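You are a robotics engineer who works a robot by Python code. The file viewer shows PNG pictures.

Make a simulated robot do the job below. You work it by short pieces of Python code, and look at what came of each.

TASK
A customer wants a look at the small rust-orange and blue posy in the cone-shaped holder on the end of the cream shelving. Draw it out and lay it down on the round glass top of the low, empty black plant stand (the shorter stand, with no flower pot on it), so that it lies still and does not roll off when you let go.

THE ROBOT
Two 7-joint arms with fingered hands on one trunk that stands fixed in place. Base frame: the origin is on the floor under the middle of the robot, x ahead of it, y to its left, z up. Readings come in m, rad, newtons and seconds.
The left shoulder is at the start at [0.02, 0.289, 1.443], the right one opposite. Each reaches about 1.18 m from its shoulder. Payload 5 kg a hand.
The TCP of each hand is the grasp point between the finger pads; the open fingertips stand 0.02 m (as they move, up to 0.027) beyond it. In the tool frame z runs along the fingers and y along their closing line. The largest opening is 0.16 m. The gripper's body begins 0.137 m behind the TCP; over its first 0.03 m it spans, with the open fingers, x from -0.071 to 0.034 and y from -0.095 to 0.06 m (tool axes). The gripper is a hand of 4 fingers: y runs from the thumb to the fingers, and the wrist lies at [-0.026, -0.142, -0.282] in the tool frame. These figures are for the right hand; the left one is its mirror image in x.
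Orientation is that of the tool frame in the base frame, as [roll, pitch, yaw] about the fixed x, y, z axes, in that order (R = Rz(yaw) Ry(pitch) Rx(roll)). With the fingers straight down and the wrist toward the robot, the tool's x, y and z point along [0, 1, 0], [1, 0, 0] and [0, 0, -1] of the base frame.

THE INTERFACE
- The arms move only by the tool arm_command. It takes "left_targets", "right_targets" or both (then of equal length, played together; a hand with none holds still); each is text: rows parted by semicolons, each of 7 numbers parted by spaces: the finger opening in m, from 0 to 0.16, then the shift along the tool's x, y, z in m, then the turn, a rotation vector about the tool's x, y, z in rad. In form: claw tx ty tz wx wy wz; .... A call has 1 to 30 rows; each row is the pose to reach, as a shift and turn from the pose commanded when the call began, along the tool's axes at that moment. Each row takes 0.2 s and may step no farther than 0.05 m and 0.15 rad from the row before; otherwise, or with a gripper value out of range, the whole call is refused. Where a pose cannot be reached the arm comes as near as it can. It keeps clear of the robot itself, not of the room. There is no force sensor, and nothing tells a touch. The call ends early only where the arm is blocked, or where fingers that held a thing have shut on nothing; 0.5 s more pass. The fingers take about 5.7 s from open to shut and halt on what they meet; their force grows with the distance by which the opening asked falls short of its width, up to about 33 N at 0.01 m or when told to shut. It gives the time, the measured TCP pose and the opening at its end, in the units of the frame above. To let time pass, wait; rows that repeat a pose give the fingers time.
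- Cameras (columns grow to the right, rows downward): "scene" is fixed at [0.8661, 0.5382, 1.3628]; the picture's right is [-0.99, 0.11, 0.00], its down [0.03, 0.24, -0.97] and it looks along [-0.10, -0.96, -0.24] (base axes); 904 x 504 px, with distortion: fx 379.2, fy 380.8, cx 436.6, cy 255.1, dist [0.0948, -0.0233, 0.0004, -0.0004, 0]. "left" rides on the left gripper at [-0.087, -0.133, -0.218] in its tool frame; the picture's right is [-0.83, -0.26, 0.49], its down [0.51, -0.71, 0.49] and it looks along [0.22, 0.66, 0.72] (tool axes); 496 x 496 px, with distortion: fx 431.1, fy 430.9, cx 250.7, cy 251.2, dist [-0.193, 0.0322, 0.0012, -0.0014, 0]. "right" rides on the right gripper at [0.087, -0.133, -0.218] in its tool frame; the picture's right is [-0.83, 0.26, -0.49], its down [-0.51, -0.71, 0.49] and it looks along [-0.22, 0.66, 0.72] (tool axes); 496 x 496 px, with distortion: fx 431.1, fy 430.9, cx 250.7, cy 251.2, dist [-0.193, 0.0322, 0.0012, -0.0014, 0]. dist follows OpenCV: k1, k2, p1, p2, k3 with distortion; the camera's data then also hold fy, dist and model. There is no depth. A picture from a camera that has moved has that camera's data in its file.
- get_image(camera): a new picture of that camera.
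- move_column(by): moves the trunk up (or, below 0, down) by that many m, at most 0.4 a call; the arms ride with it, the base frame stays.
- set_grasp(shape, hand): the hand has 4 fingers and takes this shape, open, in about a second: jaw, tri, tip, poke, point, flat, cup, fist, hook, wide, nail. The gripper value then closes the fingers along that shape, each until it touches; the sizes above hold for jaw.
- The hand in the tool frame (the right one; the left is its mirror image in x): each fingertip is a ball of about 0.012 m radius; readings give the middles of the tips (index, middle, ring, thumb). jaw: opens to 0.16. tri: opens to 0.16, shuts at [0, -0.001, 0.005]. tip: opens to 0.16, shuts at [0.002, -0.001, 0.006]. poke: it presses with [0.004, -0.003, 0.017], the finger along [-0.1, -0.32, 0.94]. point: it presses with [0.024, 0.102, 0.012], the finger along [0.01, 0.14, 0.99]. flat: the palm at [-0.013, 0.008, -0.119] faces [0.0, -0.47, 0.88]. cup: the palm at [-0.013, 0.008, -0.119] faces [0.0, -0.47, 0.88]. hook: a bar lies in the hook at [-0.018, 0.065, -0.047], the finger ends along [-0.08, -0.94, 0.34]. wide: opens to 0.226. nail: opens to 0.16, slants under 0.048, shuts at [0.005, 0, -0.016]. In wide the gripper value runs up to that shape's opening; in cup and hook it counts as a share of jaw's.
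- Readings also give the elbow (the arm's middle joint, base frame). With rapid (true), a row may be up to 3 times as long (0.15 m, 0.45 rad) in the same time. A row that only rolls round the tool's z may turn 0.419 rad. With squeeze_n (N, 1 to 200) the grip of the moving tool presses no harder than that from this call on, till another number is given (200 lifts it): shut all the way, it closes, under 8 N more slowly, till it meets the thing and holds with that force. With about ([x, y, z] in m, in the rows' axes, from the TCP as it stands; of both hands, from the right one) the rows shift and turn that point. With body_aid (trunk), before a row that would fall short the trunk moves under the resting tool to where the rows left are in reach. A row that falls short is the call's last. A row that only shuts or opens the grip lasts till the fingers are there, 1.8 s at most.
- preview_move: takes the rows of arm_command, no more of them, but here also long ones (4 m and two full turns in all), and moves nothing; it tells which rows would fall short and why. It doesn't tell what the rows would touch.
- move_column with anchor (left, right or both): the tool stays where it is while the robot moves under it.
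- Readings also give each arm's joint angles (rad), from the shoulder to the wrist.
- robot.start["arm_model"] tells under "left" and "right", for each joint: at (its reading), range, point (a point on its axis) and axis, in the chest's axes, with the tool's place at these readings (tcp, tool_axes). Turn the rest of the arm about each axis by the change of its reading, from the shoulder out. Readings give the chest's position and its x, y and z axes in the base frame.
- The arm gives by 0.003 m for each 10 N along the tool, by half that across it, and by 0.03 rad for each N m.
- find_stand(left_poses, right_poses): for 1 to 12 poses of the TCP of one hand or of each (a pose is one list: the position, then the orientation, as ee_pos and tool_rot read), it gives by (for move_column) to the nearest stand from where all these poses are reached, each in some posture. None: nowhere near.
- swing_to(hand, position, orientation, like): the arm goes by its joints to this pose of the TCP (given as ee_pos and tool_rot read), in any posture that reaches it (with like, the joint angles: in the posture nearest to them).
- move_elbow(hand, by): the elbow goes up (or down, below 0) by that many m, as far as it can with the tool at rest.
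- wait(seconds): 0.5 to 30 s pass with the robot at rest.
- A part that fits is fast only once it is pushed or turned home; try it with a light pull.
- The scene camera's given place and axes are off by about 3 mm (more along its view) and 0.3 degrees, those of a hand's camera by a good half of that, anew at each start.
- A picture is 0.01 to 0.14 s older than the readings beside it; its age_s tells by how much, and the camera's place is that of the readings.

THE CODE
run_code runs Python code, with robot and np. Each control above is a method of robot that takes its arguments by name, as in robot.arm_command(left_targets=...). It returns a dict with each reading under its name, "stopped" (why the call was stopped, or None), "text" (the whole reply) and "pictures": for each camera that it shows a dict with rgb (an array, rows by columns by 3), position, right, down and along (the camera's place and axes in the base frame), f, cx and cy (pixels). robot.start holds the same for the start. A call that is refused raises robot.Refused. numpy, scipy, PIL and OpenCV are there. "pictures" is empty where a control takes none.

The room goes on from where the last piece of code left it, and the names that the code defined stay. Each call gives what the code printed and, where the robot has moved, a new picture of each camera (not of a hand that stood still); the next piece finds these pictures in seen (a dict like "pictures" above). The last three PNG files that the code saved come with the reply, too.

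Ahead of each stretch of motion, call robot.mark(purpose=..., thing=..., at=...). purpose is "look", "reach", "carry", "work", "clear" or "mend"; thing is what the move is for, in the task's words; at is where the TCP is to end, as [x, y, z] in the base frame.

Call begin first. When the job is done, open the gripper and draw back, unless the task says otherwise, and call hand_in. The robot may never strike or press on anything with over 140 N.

Request:
begin()

```text
The code runs in /workdir/runs/start0.
time_s: 0.0
left_ee_pos: [0.7102, -0.0884, 1.4719]
left_tool_rot: [3.141, -0.002, 1.57]
left_width: 0.1595
left_shape: jaw
left_fingertips: [[-0.0107, 0.0912, 0.005], [0.0194, 0.092, 0.0058], [0.0482, 0.0928, -0.0002], [0.0, -0.0928, 0.0028]]
left_joint angles: [2.377, 0.091, 1.175, 1.368, 1.81, 1.232, -1.934]
left_elbow: [0.3408, 0.2963, 1.7563]
right_ee_pos: [0.5685, -0.6071, 1.4063]
right_tool_rot: [3.14, -0.002, 1.571]
right_width: 0.1596
right_shape: jaw
right_fingertips: [[0.0106, 0.0908, 0.0047], [-0.0188, 0.0922, 0.0068], [-0.0479, 0.0937, 0.0002], [-0.0003, -0.093, 0.0033]]
right_joint angles: [2.543, -0.154, -1.14, 1.836, -1.801, 1.133, 1.58]
right_elbow: [0.2821, -0.2523, 1.8006]
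trunk travel left (down, up): [-0.444, 0.246]
chest position: [0.0104, -0.0041, 1.4424]
chest axes: [[1.0, -0.0002, -0.0073], [0.0002, 1.0, 0.0027], [0.0073, -0.0027, 1.0]]
at 0 s; pictures: scene, right, left
```

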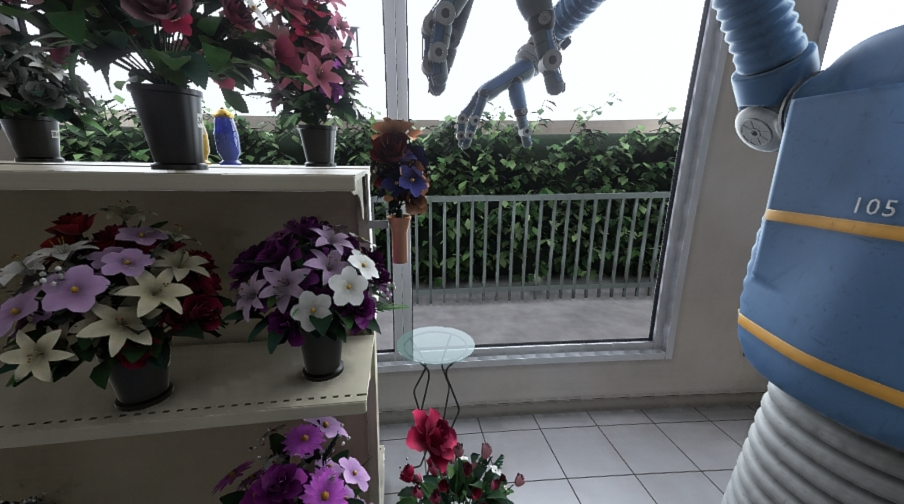

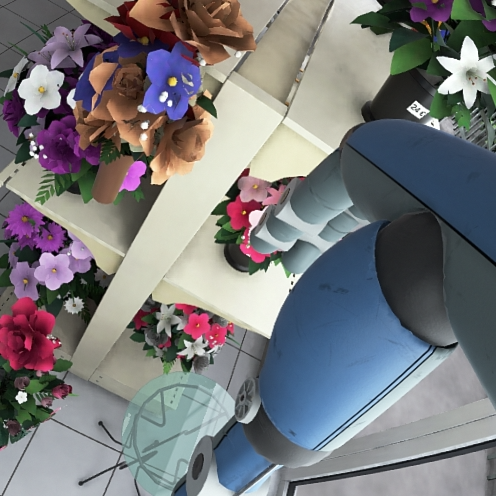

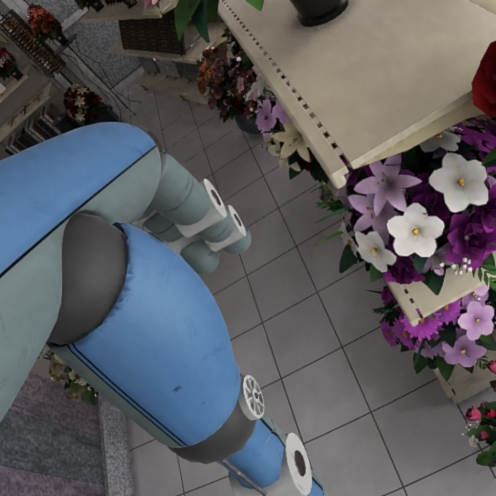

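```python
import cv2, json
from PIL import Image
from scipy.spatial.transform import Rotation as Rot
S=robot.start
print(S.keys())
P0=S['pictures']
for k,p in P0.items():
    print(k,{a:(b if a!='rgb' else b.shape) for a,b in p.items()})
print(S['arm_model'])
def crop(p,x0,y0,x1,y1,s,name,grid=0,gam=1.0):
    im=p['rgb'][y0:y1,x0:x1]
    im=(255*(im/255.)**gam).astype(np.uint8)
    im=cv2.resize(im,None,fx=s,fy=s,interpolation=cv2.INTER_CUBIC)
    im=np.ascontiguousarray(im)
    if grid:
        for x in range((x0//grid+1)*grid,x1,grid):
            X=int((x-x0+.5)*s); cv2.line(im,(X,0),(X,10),(255,255,0),1); cv2.putText(im,str(x),(X-12,22),0,0.4,(255,255,0),1)
        for y in range((y0//grid+1)*grid,y1,grid):
            Y=int((y-y0+.5)*s); cv2.line(im,(0,Y),(10,Y),(255,255,0),1); cv2.putText(im,str(y),(12,Y+4),0,0.4,(255,255,0),1)
    Image.fromarray(im).save(name)
crop(P0['scene'],340,100,480,290,6,'a.png',10,0.7)
crop(P0['scene'],360,300,560,504,5,'b.png',10,0.8)
crop(P0['right'],40,0,280,240,4,'c.png',20,0.8)
```

```text
dict_keys(['stopped', 'text', 'time_s', 'left_ee_pos', 'left_tool_rot', 'left_width', 'left_shape', 'left_fingertips', 'left_joint angles', 'left_elbow', 'right_ee_pos', 'right_tool_rot', 'right_width', 'right_shape', 'right_fingertips', 'right_joint angles', 'right_elbow', 'trunk travel left (down, up)', 'chest position', 'chest axes', 'pictures', 'arm_model'])
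scene {'position': array([0.8661, 0.5382, 1.3628]), 'right': array([-0.9941,  0.108 ,  0.    ]), 'down': array([ 0.0263,  0.242 , -0.9699]), 'along': array([-0.1048, -0.9642, -0.2434]), 'f': 379.2, 'cx': 436.6, 'cy': 255.1, 'fy': 380.8, 'dist': array([ 0.0948, -0.0233,  0.0004, -0.0004,  0.    ]), 'model': 'radial', 'age_s': 0.078, 'rgb': (504, 904, 3)}
right {'position': array([ 0.4357, -0.519 ,  1.626 ]), 'right': array([ 0.2588, -0.8358,  0.4841]), 'down': array([-0.7107, -0.5042, -0.4906]), 'along': array([ 0.6542, -0.2172, -0.7245]), 'f': 431.1, 'cx': 250.7, 'cy': 251.2, 'fy': 430.9, 'dist': array([-0.193 ,  0.0322,  0.0012, -0.0014,  0.    ]), 'model': 'radial', 'age_s': 0.052, 'rgb': (496, 496, 3)}
left {'position': array([ 0.5758, -0.1747,  1.6906]), 'right': array([-0.2586, -0.8346, -0.4864]), 'down': array([-0.7096,  0.5058, -0.4906]), 'along': array([ 0.6555,  0.2182, -0.7229]), 'f': 431.1, 'cx': 250.7, 'cy': 251.2, 'fy': 430.9, 'dist': array([-0.193 ,  0.0322,  0.0012, -0.0014,  0.    ]), 'model': 'radial', 'age_s': 0.029, 'rgb': (496, 496, 3)}
{'left': {'at': [2.37696, 0.09076, 1.17408, 1.36904, 1.81026, 1.2322, -1.93382], 'range': [[-1.15192, 2.96706], [-0.40143, 2.56563], [-2.56563, 2.56563], [0.03491, 2.51327], [-2.86234, 2.86234], [-2.00713, 2.00713], [-3.00197, 3.00197]], 'point': [[0.0095, 0.2121, 0.0004], [0.0095, 0.293, 0.0002], [0.1013, 0.3054, 0.0973], [0.3272, 0.3025, 0.3167], [0.4099, 0.1956, 0.3357], [0.5414, -0.052, 0.3208], [0.5751, -0.0522, 0.2773]], 'axis': [[0.0, -1.0, 0.0027], [-0.7267, 0.0019, 0.687], [-0.6842, -0.0926, -0.7234], [0.6462, 0.383, -0.6601], [-0.4684, 0.8819, 0.0531], [0.7385, 0.3579, 0.5714], [-0.613, 0.0035, 0.7901]], 'slides': [False, False, False, False, False, False, False], 'tcp': [0.6878, -0.0796, 0.041], 'tool_axes':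 [[-0.0003, 1.0, -0.0046], [0.9999, 0.0003, 0.014], [0.014, -0.0046, -0.9999]]}, 'right': {'at': [2.54329, -0.15446, -1.13935, 1.83696, -1.80153, 1.13359, 1.57935], 'range': [[-1.15192, 2.96706], [-0.40143, 2.56563], [-2.56563, 2.56563], [0.03491, 2.51327], [-2.86234, 2.86234], [-2.00713, 2.00713], [-3.00197, 3.00197]], 'point': [[0.0095, -0.2044, 0.0016], [0.0095, -0.2852, 0.0018], [0.0834, -0.2643, 0.1118], [0.2704, -0.2465, 0.3646], [0.3277, -0.3694, 0.3478], [0.4022, -0.624, 0.2563], [0.4359, -0.6242, 0.2128]], 'axis': [[0.0, -1.0, 0.0027], [0.8304, -0.0015, -0.5572], [0.5506, 0.156, 0.8201], [0.7185, 0.4117, -0.5606], [0.2653, -0.9073, -0.3262], [0.7903, 0.0108, 0.6127], [0.6127, -0.0034, -0.7903]], 'slides': [False, False, False, False, False, False, False], 'tcp': [0.5485, -0.5988, -0.0238], 'tool_axes': [[0.0002, 1.0, -0.0041], [0.9999, -0.0002, 0.0137], [0.0137, -0.0041, -0.9999]]}}
at 0 s; pictures: a.png, b.png, c.png
```

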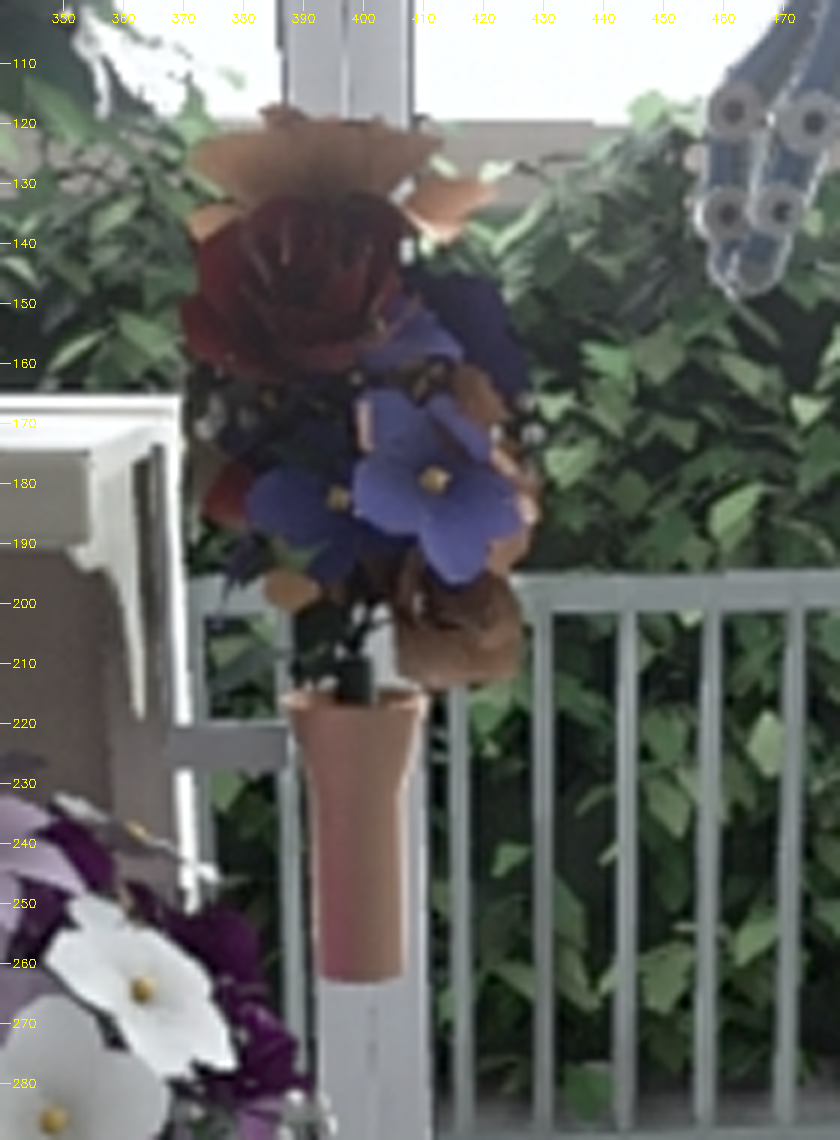

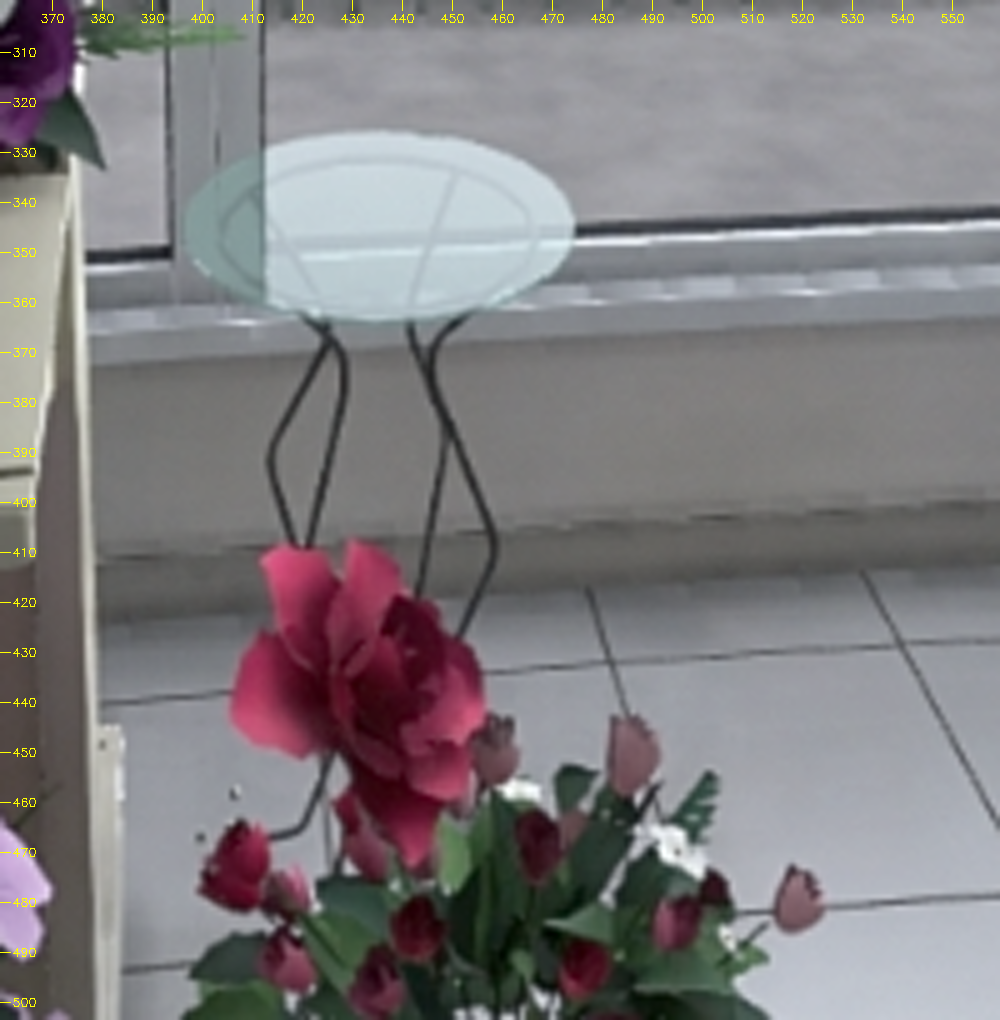

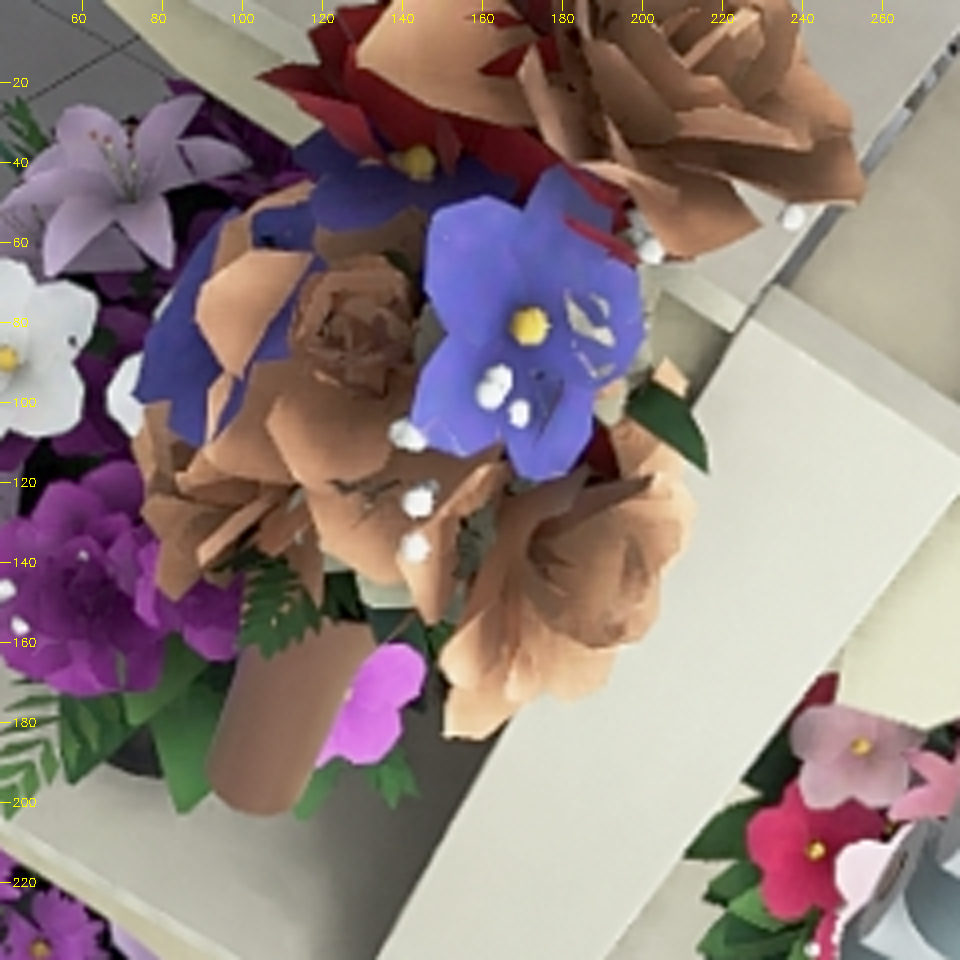

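```python
def KD(p):
    return np.array([[p['f'],0,p['cx']],[0,p.get('fy',p['f']),p['cy']],[0,0,1.]]), np.array(p['dist'],float)
def CR(p):
    M=np.array([p['right'],p['down'],p['along']],float)
    u,s,vt=np.linalg.svd(M); return u@vt
def ray(p,u,v):
    K,D=KD(p)
    q=cv2.undistortPointsIter(np.array([[[u,v]]],float),K,D,None,None,(3,100,1e-10))[0,0]
    d=CR(p).T@np.array([q[0],q[1],1]); return np.array(p['position'],float),d/np.linalg.norm(d)
def proj(p,X):
    K,D=KD(p); X=np.atleast_2d(X).astype(float)
    c=(X-p['position'])@CR(p).T
    return cv2.projectPoints(c,np.zeros(3),np.zeros(3),K,D)[0][:,0]
def tri(*obs):
    A=np.zeros((3,3));b=np.zeros(3);rs=[ray(*o) for o in obs]
    for o,d in rs:
        M=np.eye(3)-np.outer(d,d);A+=M;b+=M@o
    X=np.linalg.solve(A,b)
    return X,[np.linalg.norm(np.cross(X-o,d)) for o,d in rs]
def onplane(p,u,v,ax,val):
    o,d=ray(p,u,v); return o+d*(val-o[ax])/d[ax]
np.set_printoptions(precision=4,suppress=True)
sc,rc,lc=P0['scene'],P0['right'],P0['left']
print('cone bottom',tri((sc,399.5,261),(rc,103,192.5)))
print('glass',tri((sc,435.5,344),(rc,180,436)))
print('top rose',tri((sc,392,122),(rc,215,10)))
crop(P0['right'],60,340,280,496,5,'a.png',10,0.8)
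crop(P0['right'],0,0,496,496,2,'b.png',20,0.8)
crop(P0['scene'],0,0,904,504,2,'c.png',50,0.7)
```

```text
cone bottom (array([ 0.857 , -0.4261,  1.1046]), [np.float64(0.0024122857152474027), np.float64(0.002412285715247114)])
glass (array([ 0.717 , -0.802 ,  0.6674]), [np.float64(0.008247075428741198), np.float64(0.008247075428741004)])
top rose (array([ 0.8649, -0.4541,  1.4421]), [np.float64(0.006978768454200254), np.float64(0.006978768454200199)])
at 0 s; pictures: a.png, b.png, c.png
```

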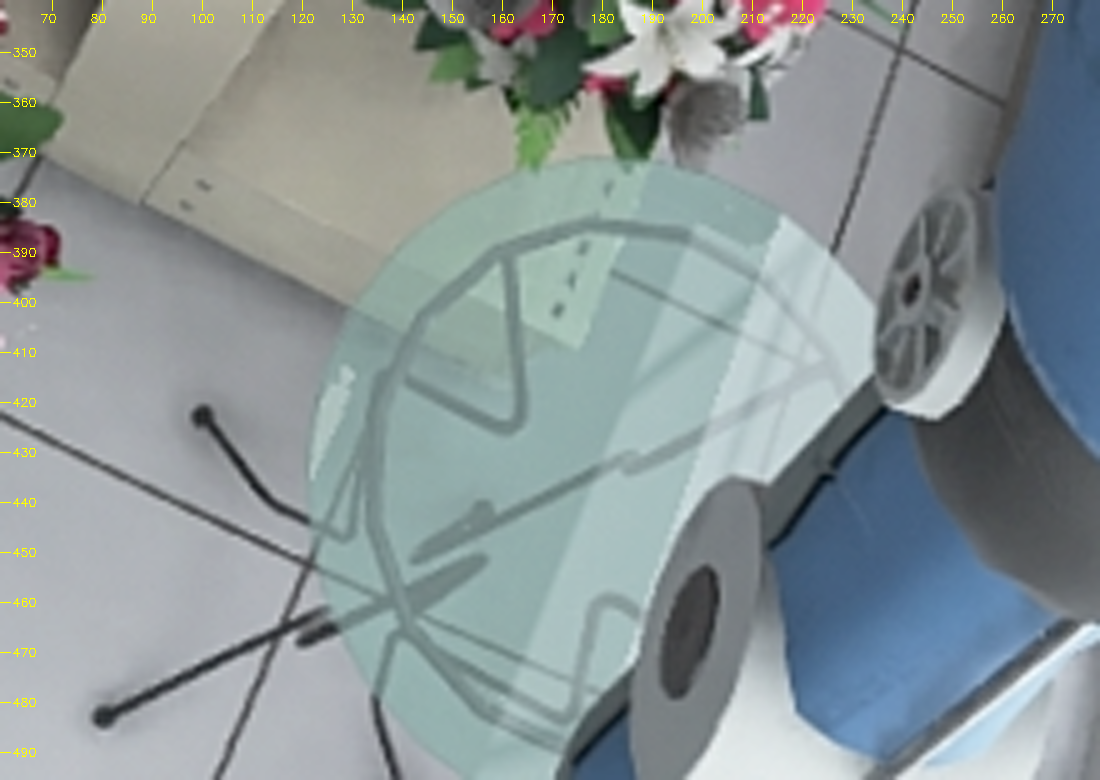

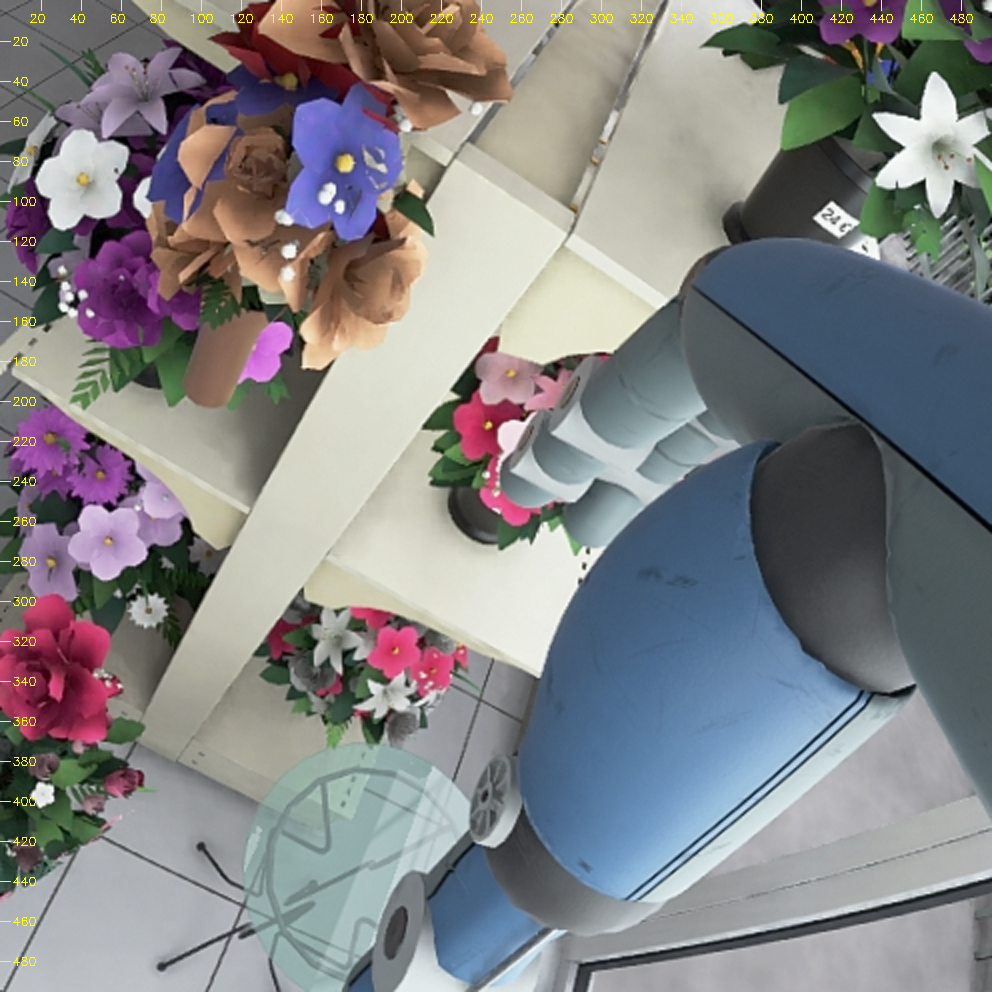

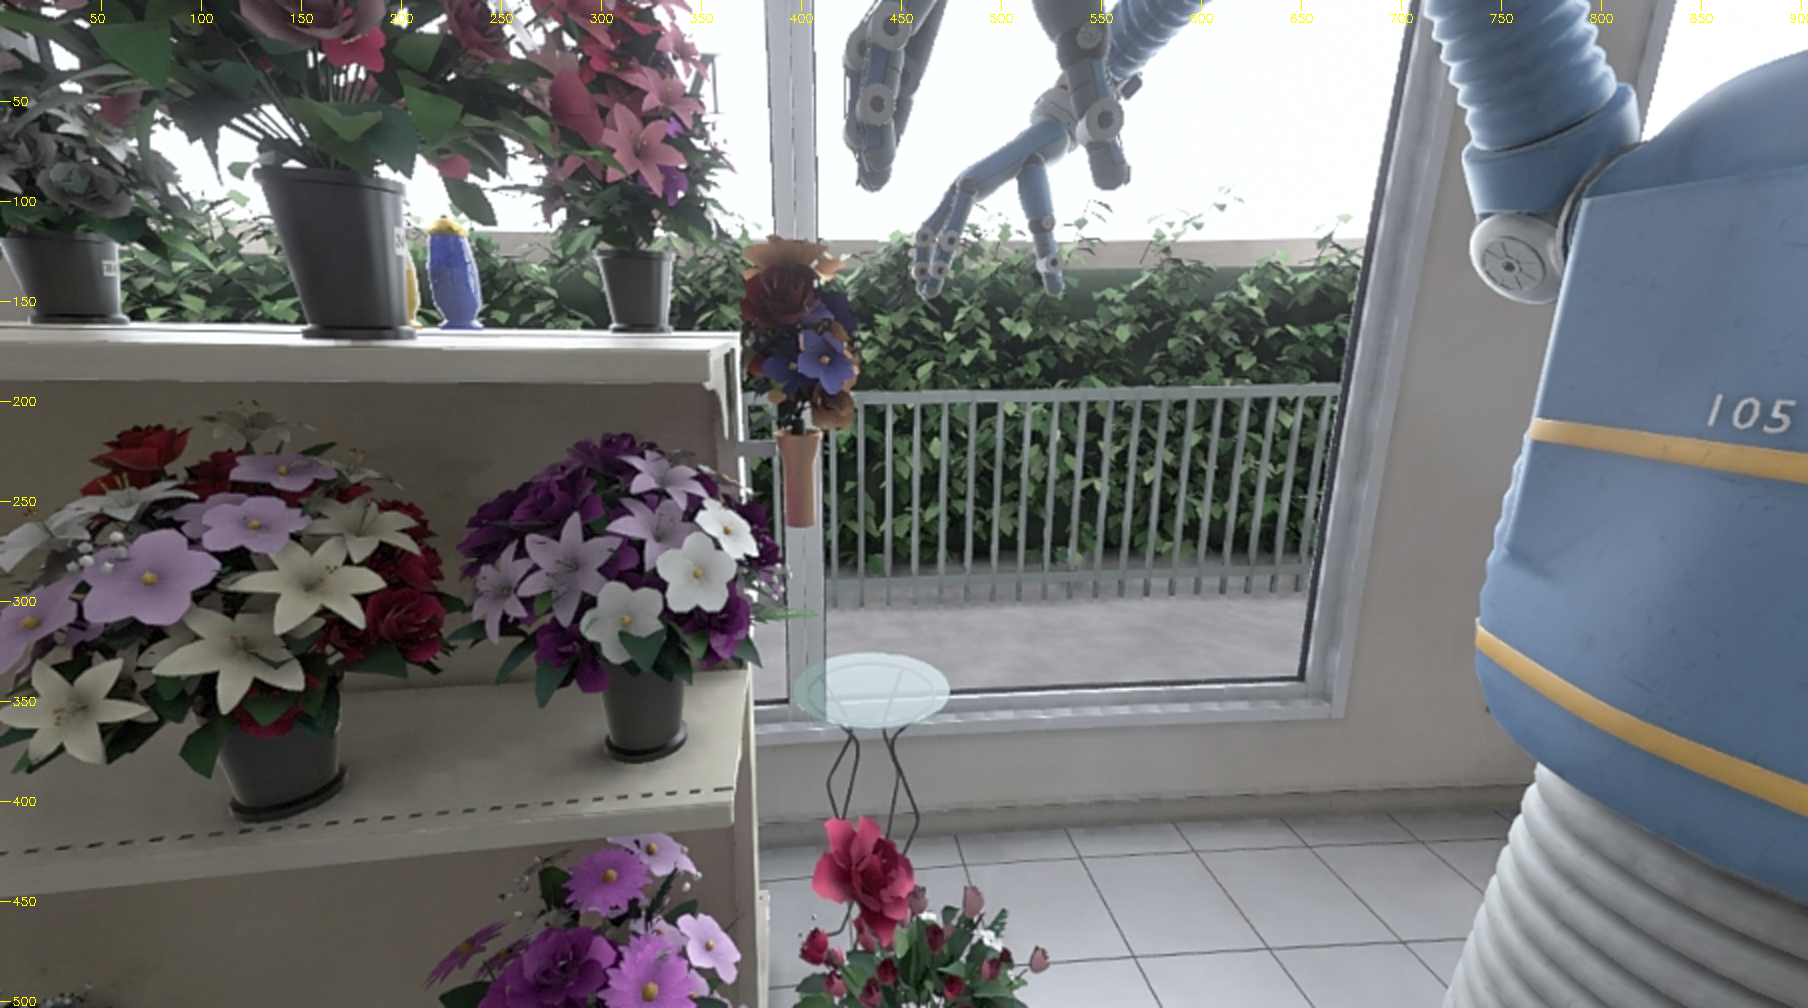

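```python
from scipy.optimize import least_squares
def c2p(x0,y0,s,pts): return [(x0+X/s-.5,y0+Y/s-.5) for X,Y in pts]
gs=c2p(360,300,5,[(183,228),(576,228),(375,130),(385,323),(265,148),(266,304),(500,153),(500,303)])
gr=c2p(60,340,5,[(307,470),(345,305),(600,156),(783,214),(870,303),(375,700),(470,775),(440,212),(317,570)])
def res(q):
    r=[]
    for p,pts in((sc,gs),(rc,gr)):
        for u,v in pts:
            X=onplane(p,u,v,2,q[2]); r.append(np.hypot(X[0]-q[0],X[1]-q[1])-q[3])
    return r
f=least_squares(res,[.717,-.8,.667,.15]); print(f.x,np.round(f.fun,4)); G=f.x
for n,(u,v) in dict(coneBL=(392.3,262),coneBR=(406.5,262),rimL=(386.5,216),rimR=(411,216),neckL=(391,231),neckR=(407,231),stemL=(395.3,213),stemR=(401.7,213),stemtop=(398.5,208.5),top=(392,119),left=(369,152),right=(429,183),lowrose=(415,214),lowroseR=(426,205),lowroseL=(405.5,205),bracket=(368,223),shelftop=(369,166)).items():
    print(n,onplane(sc,u,v,1,-0.426))
print('post',onplane(rc,232,72,0,0.94),onplane(rc,287,106,0,0.94))
print('red rose',tri((sc,432,438),(rc,27,335)))
print('white fl',tri((sc,363,264),(rc,41,89)), tri((sc,363,264),(lc,461,183)))
print('blue fl',onplane(rc,172,81,0,0.80),onplane(rc,172,81,0,0.82))
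crop(lc,0,0,496,496,2,'b.png',20,0.7)
crop(sc,375,180,435,235,16,'a.png',5,0.5)
crop(rc,70,110,170,210,10,'c.png',10,0.6)
```

```text
[ 0.7194 -0.8148  0.6692  0.154 ] [ 0.0028 -0.0057  0.0053  0.0028  0.006   0.002  -0.0046 -0.0006  0.0003
  0.0023 -0.0033 -0.0047 -0.0046  0.0037 -0.0004 -0.0028  0.0015]
coneBL [ 0.8777 -0.426   1.1041]
coneBR [ 0.8408 -0.426   1.103 ]
rimL [ 0.8887 -0.426   1.2243]
rimR [ 0.8269 -0.426   1.2235]
neckL [ 0.8786 -0.426   1.1859]
neckR [ 0.8379 -0.426   1.1851]
stemL [ 0.8664 -0.426   1.2316]
stemR [ 0.8503 -0.426   1.2314]
stemtop [ 0.8581 -0.426   1.2428]
top [ 0.8673 -0.426   1.4527]
left [ 0.9247 -0.426   1.3782]
right [ 0.7805 -0.426   1.3053]
lowrose [ 0.8167 -0.426   1.2284]
lowroseR [ 0.7884 -0.426   1.2508]
lowroseL [ 0.8403 -0.426   1.2514]
bracket [ 0.9354 -0.426   1.2073]
shelftop [ 0.9263 -0.426   1.3459]
post [ 0.94   -0.4989  1.3422] [ 0.94   -0.582   1.3455]
red rose (array([ 0.7778, -0.3878,  0.6014]), [np.float64(0.0006131353758506877), np.float64(0.000613135375850547)])
white fl (array([ 0.936 , -0.2537,  1.1464]), [np.float64(0.001819043319988814), np.float64(0.001819043319988951)]) (array([ 0.9592, -0.3577,  1.1296]), [np.float64(0.01604161424875808), np.float64(0.01604161424875817)])
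blue fl [ 0.8    -0.4587  1.3765] [ 0.82   -0.4553  1.3628]
at 0 s; pictures: b.png, a.png, c.png
```

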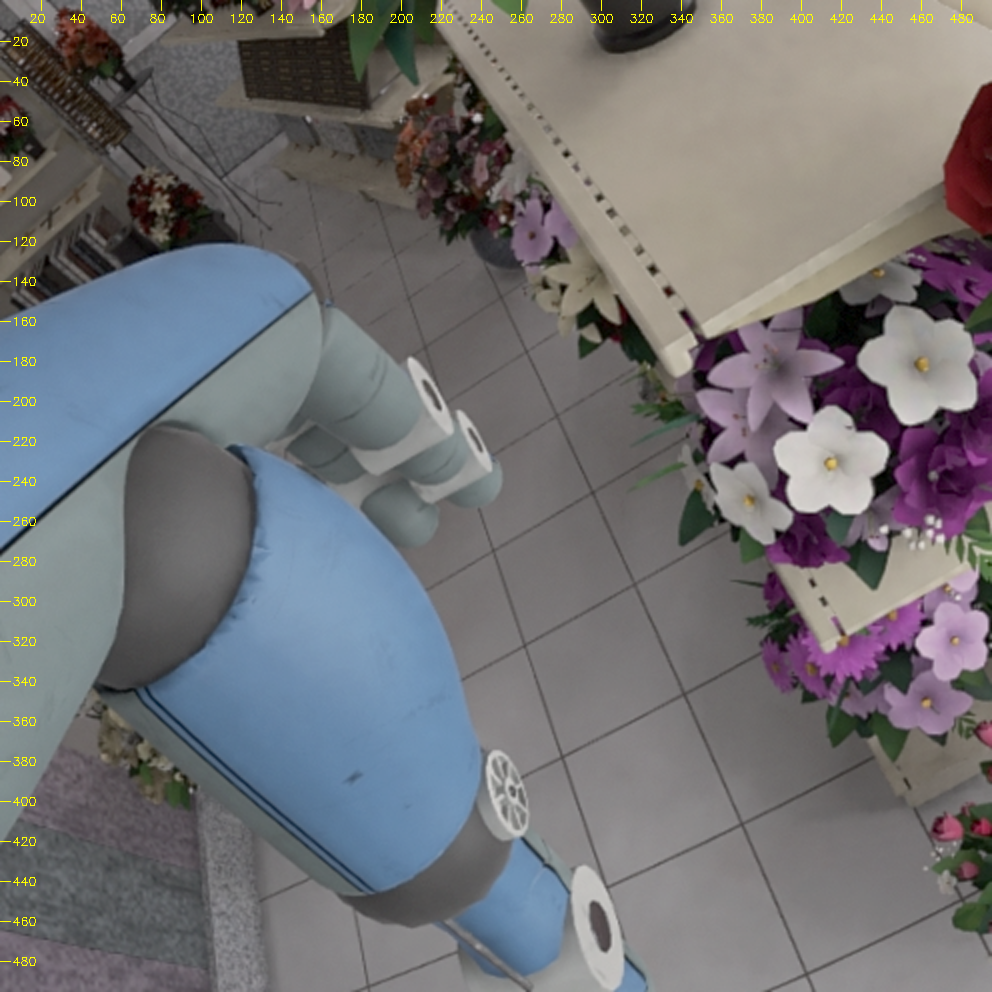

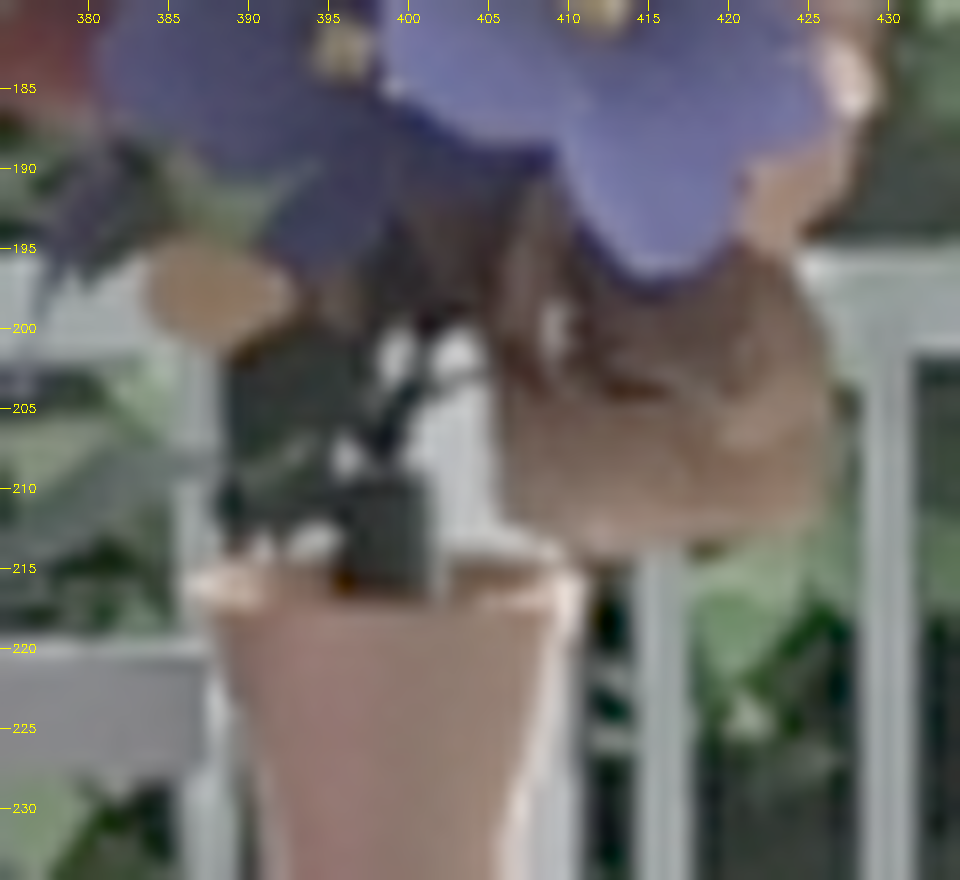

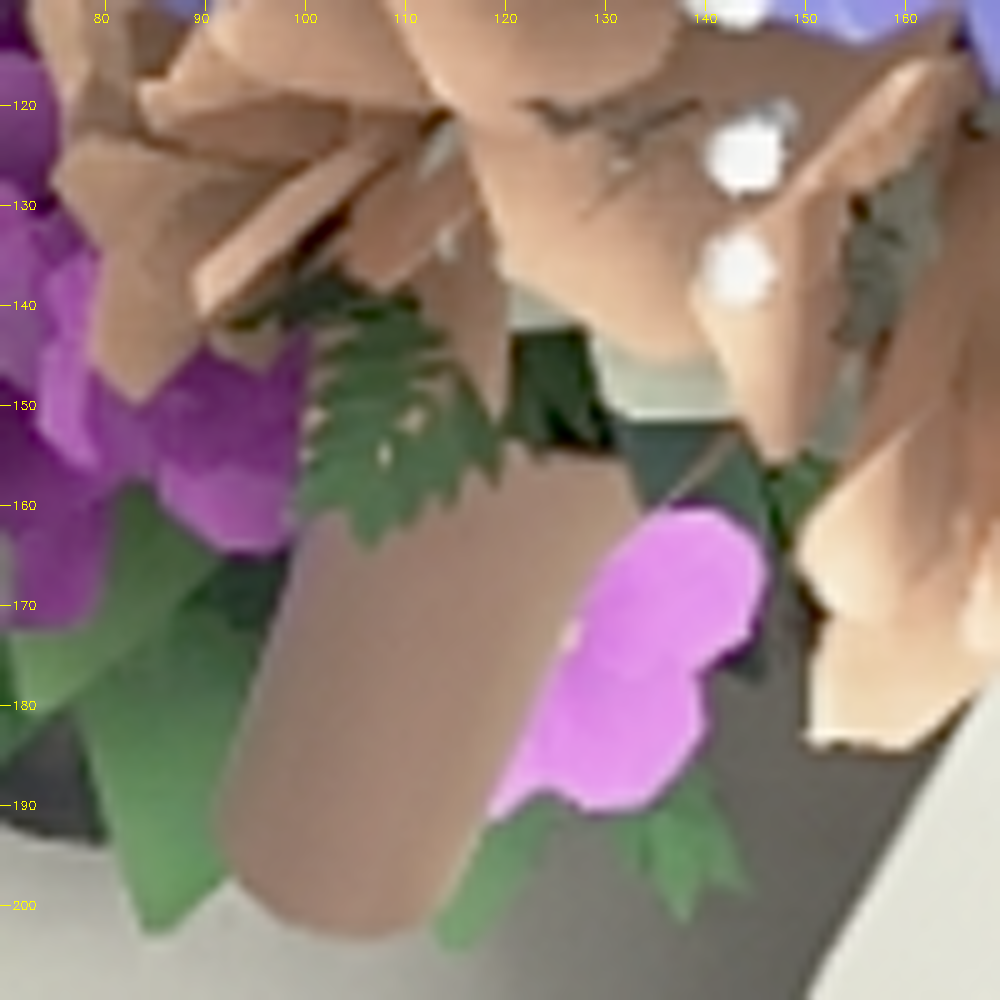

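```python
print('low rose',tri((sc,416,203),(rc,182,148)))
print('low rose heart',tri((sc,417,200),(rc,186,138)))
for uv in [(464,143),(462,135),(462,117),(481,92),(527,143),(524,131),(522,111),(518,80),(528,52)]:
    X=onplane(sc,*uv,1,-0.607+0.01); print(uv, 'tool y,z',round(X[0]-0.5685,3), round(1.4063-X[2],3))
AM=S['arm_model']['right']
def Rm(rpy): return Rot.from_euler('xyz',rpy).as_matrix()
def fk(q,st=S,dz=0):
    T=np.eye(4);pts=[]
    for i in range(7):
        a=np.array(AM['axis'][i]);a/=np.linalg.norm(a);p=np.array(AM['point'][i])
        pts.append(T[:3,:3]@p+T[:3,3])
        R=Rot.from_rotvec(a*(q[i]-AM['at'][i])).as_matrix();M=np.eye(4);M[:3,:3]=R;M[:3,3]=p-R@p;T=T@M
    C=np.array(st['chest axes']).T;c=np.array(st['chest position'])+[0,0,dz]
    P=C@(T[:3,:3]@np.array(AM['tcp'])+T[:3,3])+c
    R=C@T[:3,:3]@np.array(AM['tool_axes']).T
    return P,R,np.array(pts)@C.T+c
print(fk(S['right_joint angles']))
# average several scene pictures for less grain
ims=[robot.get_image(camera='scene')['pictures']['scene']['rgb'].astype(float) for i in range(8)]
sca=dict(sc);sca['rgb']=np.mean(ims,0)
crop(sca,360,150,440,235,12,'a.png',5,0.5)
crop(sca,440,0,600,160,6,'b.png',10,1.0)
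```

```text
low rose (array([ 0.8229, -0.4958,  1.2633]), [np.float64(0.019596250985459033), np.float64(0.019596250985459182)])
low rose heart (array([ 0.8225, -0.4936,  1.2749]), [np.float64(0.023637869613537737), np.float64(0.023637869613537678)])
(464, 143) tool y,z 0.095 -0.001
(462, 135) tool y,z 0.101 -0.022
(462, 117) tool y,z 0.102 -0.07
(481, 92) tool y,z 0.049 -0.134
(527, 143) tool y,z -0.092 0.0
(524, 131) tool y,z -0.081 -0.033
(522, 111) tool y,z -0.071 -0.086
(518, 80) tool y,z -0.054 -0.165
(528, 52) tool y,z -0.077 -0.234
(array([ 0.5589, -0.6036,  1.4133]), array([[ 0.0017,  1.    ,  0.0071],
       [ 1.    , -0.0017, -0.002 ],
       [-0.002 ,  0.0071, -1.    ]]), array([[ 0.0199, -0.2085,  1.4434],
       [ 0.0199, -0.2893,  1.4434],
       [ 0.0946, -0.2688,  1.5529],
       [ 0.2835, -0.2519,  1.8043],
       [ 0.3406, -0.3747,  1.7869],
       [ 0.4144, -0.6292,  1.6943],
       [ 0.4478, -0.6294,  1.6506]]))
at 0 s; pictures: a.png, b.png
```

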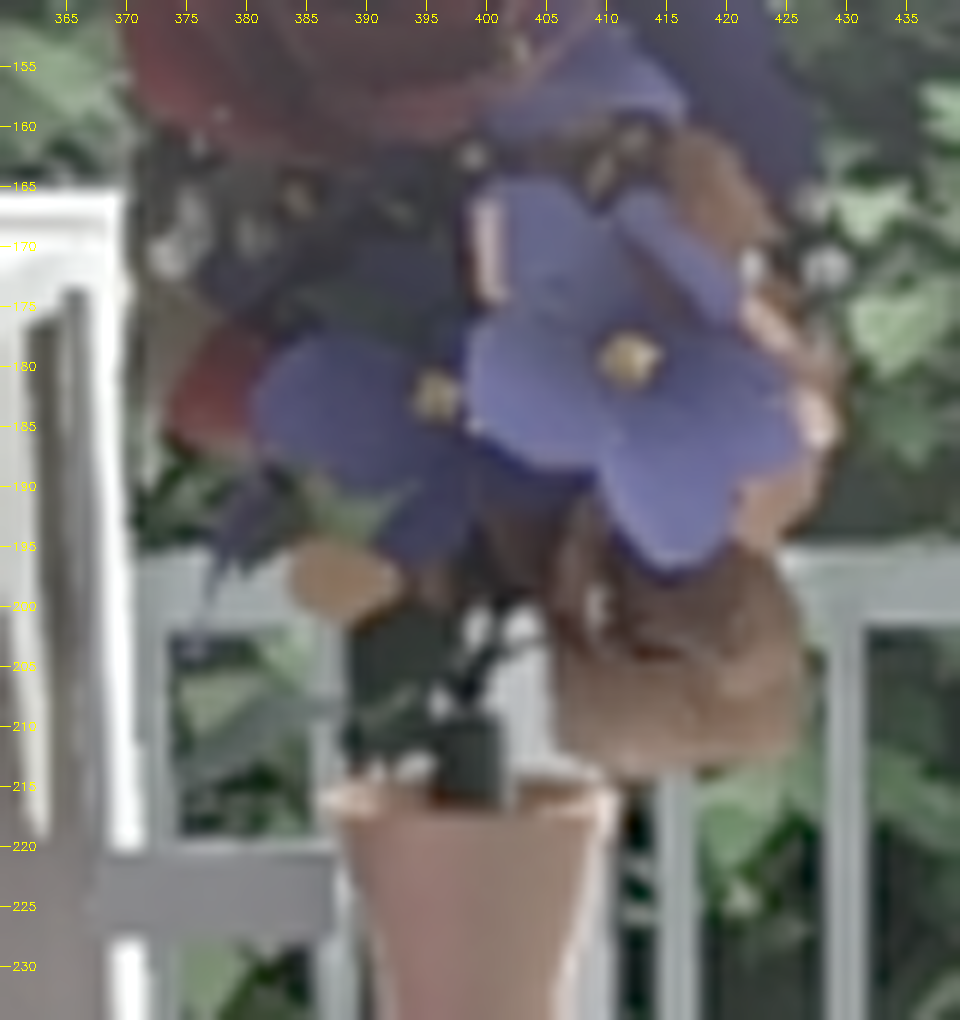

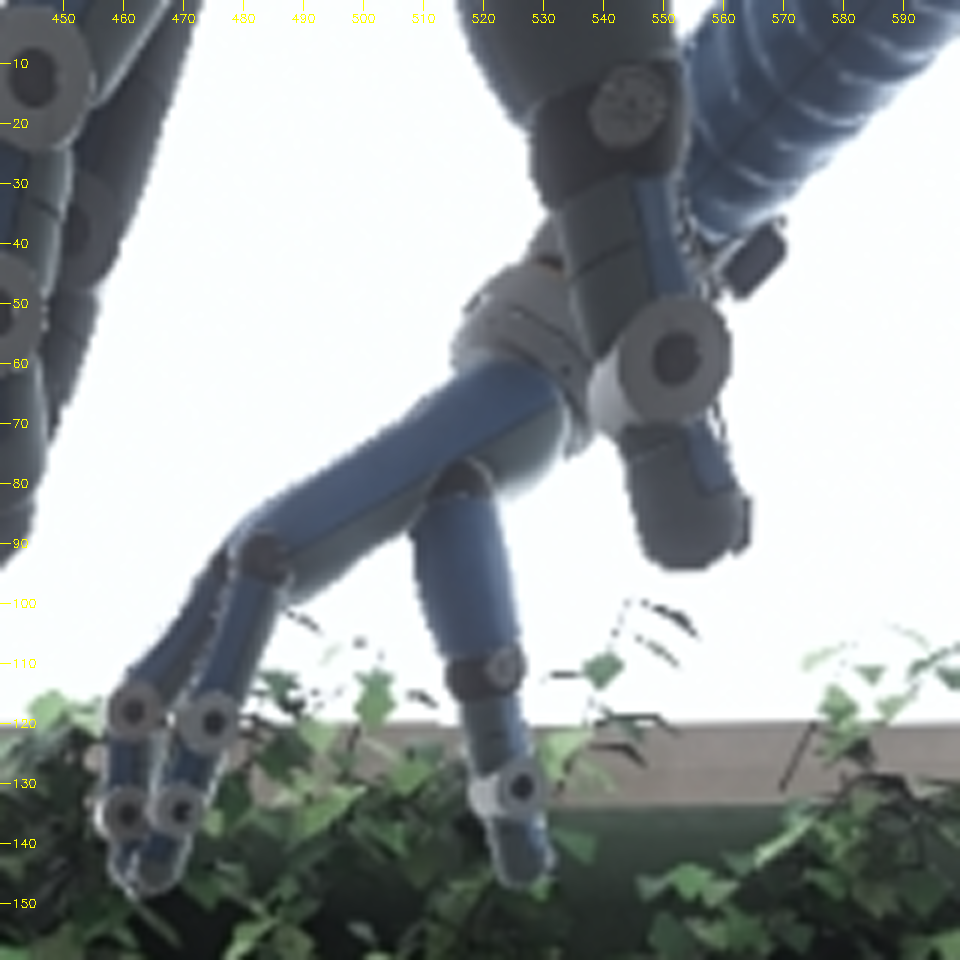

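```python
def overlay(p,x0,y0,x1,y1,s,name,items,gam=0.8):
    im=p['rgb'][y0:y1,x0:x1]
    im=np.ascontiguousarray(cv2.resize((255*(im/255.)**gam).astype(np.uint8),None,fx=s,fy=s,interpolation=cv2.INTER_CUBIC))
    for pts,col,labs in items:
        uv=((proj(p,pts)-[x0,y0]+.5)*s).round().astype(int)
        for a,b in zip(uv[:-1],uv[1:]): cv2.line(im,tuple(map(int,a)),tuple(map(int,b)),col,1)
        if labs is not None:
            for a,l in zip(uv,labs):
                cv2.circle(im,tuple(map(int,a)),3,col,-1); cv2.putText(im,l,(int(a[0])+3,int(a[1])-4),0,0.4,col,1)
    Image.fromarray(im).save(name)
ys=np.arange(-0.34,-0.53,-0.02)
it=[]
for uv,col in [((416,201),(255,255,0)),((415,213),(0,255,255)),((412,179),(0,255,0)),((388,198),(255,0,0))]:
    it.append((np.array([onplane(sc,*uv,1,y) for y in ys]),col,['%.2f'%y for y in ys]))
def circ(c,r,n=40): return np.array([[c[0]+r*np.cos(t),c[1]+r*np.sin(t),c[2]] for t in np.linspace(0,2*np.pi,n)])
it+= [(circ([.858,-.426,1.224],.031),(255,255,255),None),(circ([.858,-.426,1.104],.0185),(255,255,255),None),(circ([.858,-.426,1.243],.008),(255,255,255),None)]
overlay(rc,50,30,240,210,6,'a.png',it)
```

```text
at 0 s; pictures: a.png
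```

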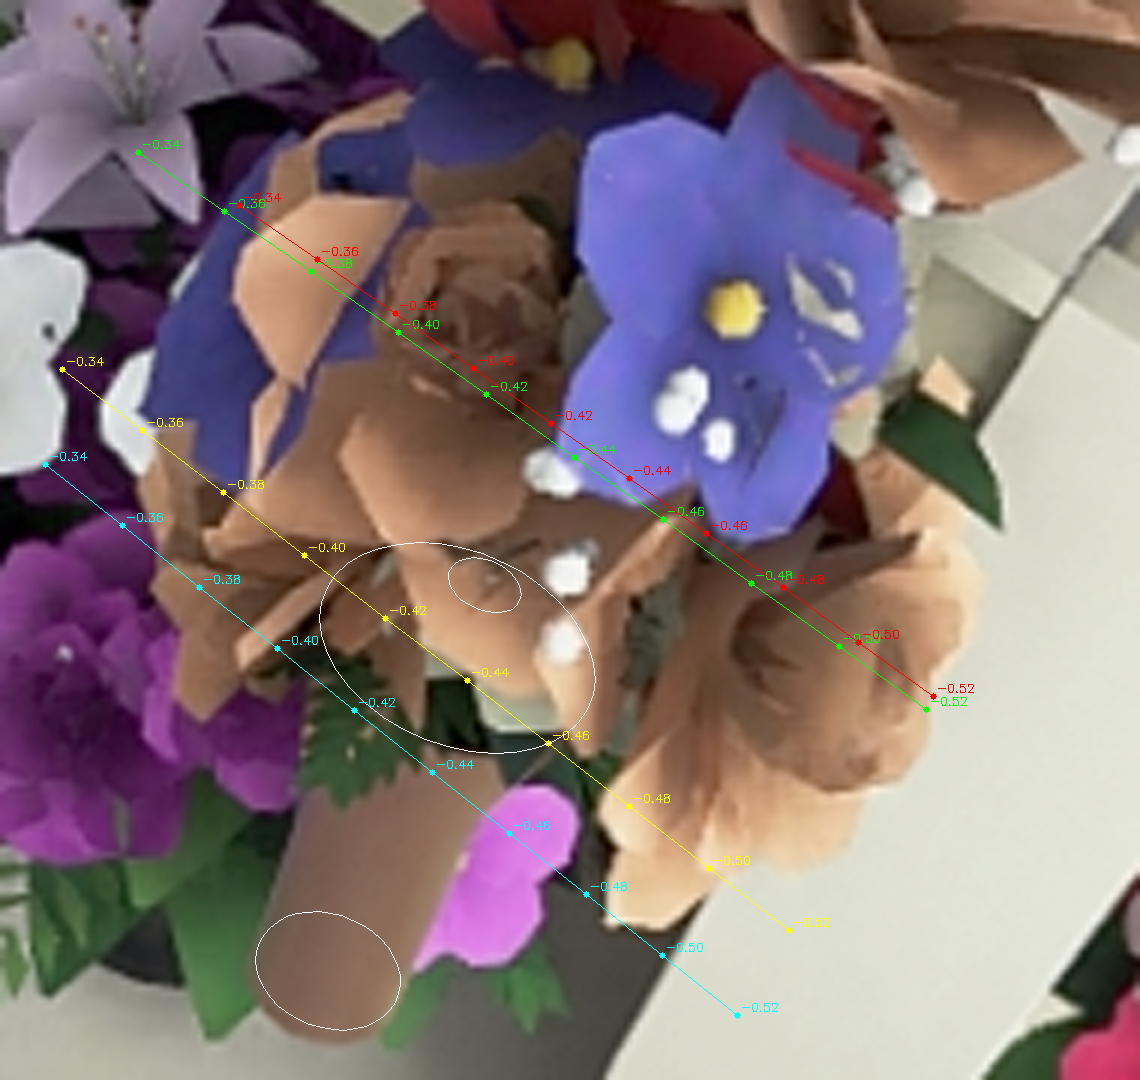

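```python
STEM=np.array([0.858,-0.426,1.24])
def Rside(yaw,pitch=0):
    z=np.array([np.cos(yaw),np.sin(yaw),0]);x=np.array([0,0,1.]);R=np.c_[x,np.cross(z,x),z]
    return R@Rot.from_rotvec([0,-pitch,0]).as_matrix()   # pitch>0: fingers dip
cur={'p':np.array(S['right_ee_pos']),'R':Rm(S['right_tool_rot']),'w':0.16}
def rows(poses,ref=None):
    ref=ref or cur;out=[]
    for w,p,R in poses:
        t=ref['R'].T@(np.array(p)-ref['p']);r=Rot.from_matrix(ref['R'].T@R).as_rotvec()
        out.append(' '.join('%.5f'%v for v in [w,*t,*r]))
    return '; '.join(out)
Rg=Rside(np.radians(45))
pre=STEM-0.16*Rg[:,2]
def Rdown(az,tilt):
    h=np.array([np.cos(az),np.sin(az),0]);u=np.array([0,0,1.])
    x=h*np.cos(tilt)+u*np.sin(tilt);z=h*np.sin(tilt)-u*np.cos(tilt)
    return np.c_[x,np.cross(z,x),z]
plan=[(.045,pre,Rg),(.045,STEM,Rg),(.016,STEM+[0,0,.14],Rg),(.016,[.70,-.65,1.3],Rside(np.radians(30),.6)),(.016,[.72,-.82,1.05],Rdown(np.radians(30),.3))]
print(robot.preview_move(right_targets=rows(plan))['text'])
for az in (0,30,60,90):
    print(az,robot.find_stand(right_poses=[[.72,-.82,.72,*Rot.from_matrix(Rdown(np.radians(az),.3)).as_euler('xyz')]])['text'])
robot.mark(purpose='reach',thing='rust-orange and blue posy',at=STEM.tolist())
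r=robot.set_grasp(shape='tip',hand='right');print(r['text'])
crop(robot.get_image(camera='scene')['pictures']['scene'],440,0,600,160,6,'b.png',10,1.0)
```

```text
every row is in reach
right fingertips at the last pose, as now bent (base frame): [[0.774, -0.891, 1.05], [0.75, -0.906, 1.04], [0.725, -0.922, 1.038], [0.673, -0.737, 1.049]]
0 by: -0.4
30 by: -0.4
60 by: -0.4
90 by: None
time_s: 0.9
left_ee_pos: [0.7097, -0.0879, 1.4722]
left_tool_rot: [-3.141, -0.004, 1.57]
left_width: 0.1595
left_shape: jaw
left_fingertips: [[-0.0107, 0.0912, 0.005], [0.0194, 0.092, 0.0058], [0.0482, 0.0928, -0.0002], [0.0, -0.0928, 0.0028]]
left_joint angles: [2.377, 0.091, 1.175, 1.368, 1.812, 1.234, -1.936]
left_elbow: [0.3408, 0.2963, 1.7563]
right_ee_pos: [0.5679, -0.6057, 1.4044]
right_tool_rot: [-3.141, -0.002, 1.569]
right_width: 0.16
right_shape: tip
right_fingertips: [[-0.0006, 0.0923, 0.0043], [-0.0153, -0.0053, -0.0669], [-0.0449, -0.0112, -0.084], [-0.0003, -0.093, 0.0033]]
right_joint angles: [2.543, -0.155, -1.14, 1.838, -1.801, 1.133, 1.581]
right_elbow: [0.2855, -0.2517, 1.8042]
trunk travel left (down, up): [-0.444, 0.246]
chest position: [0.0103, -0.004, 1.4424]
chest axes: [[1.0, 0.0, -0.0071], [0.0, 1.0, 0.0026], [0.0071, -0.0026, 1.0]]
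at 1 s; pictures: scene, b.png
```

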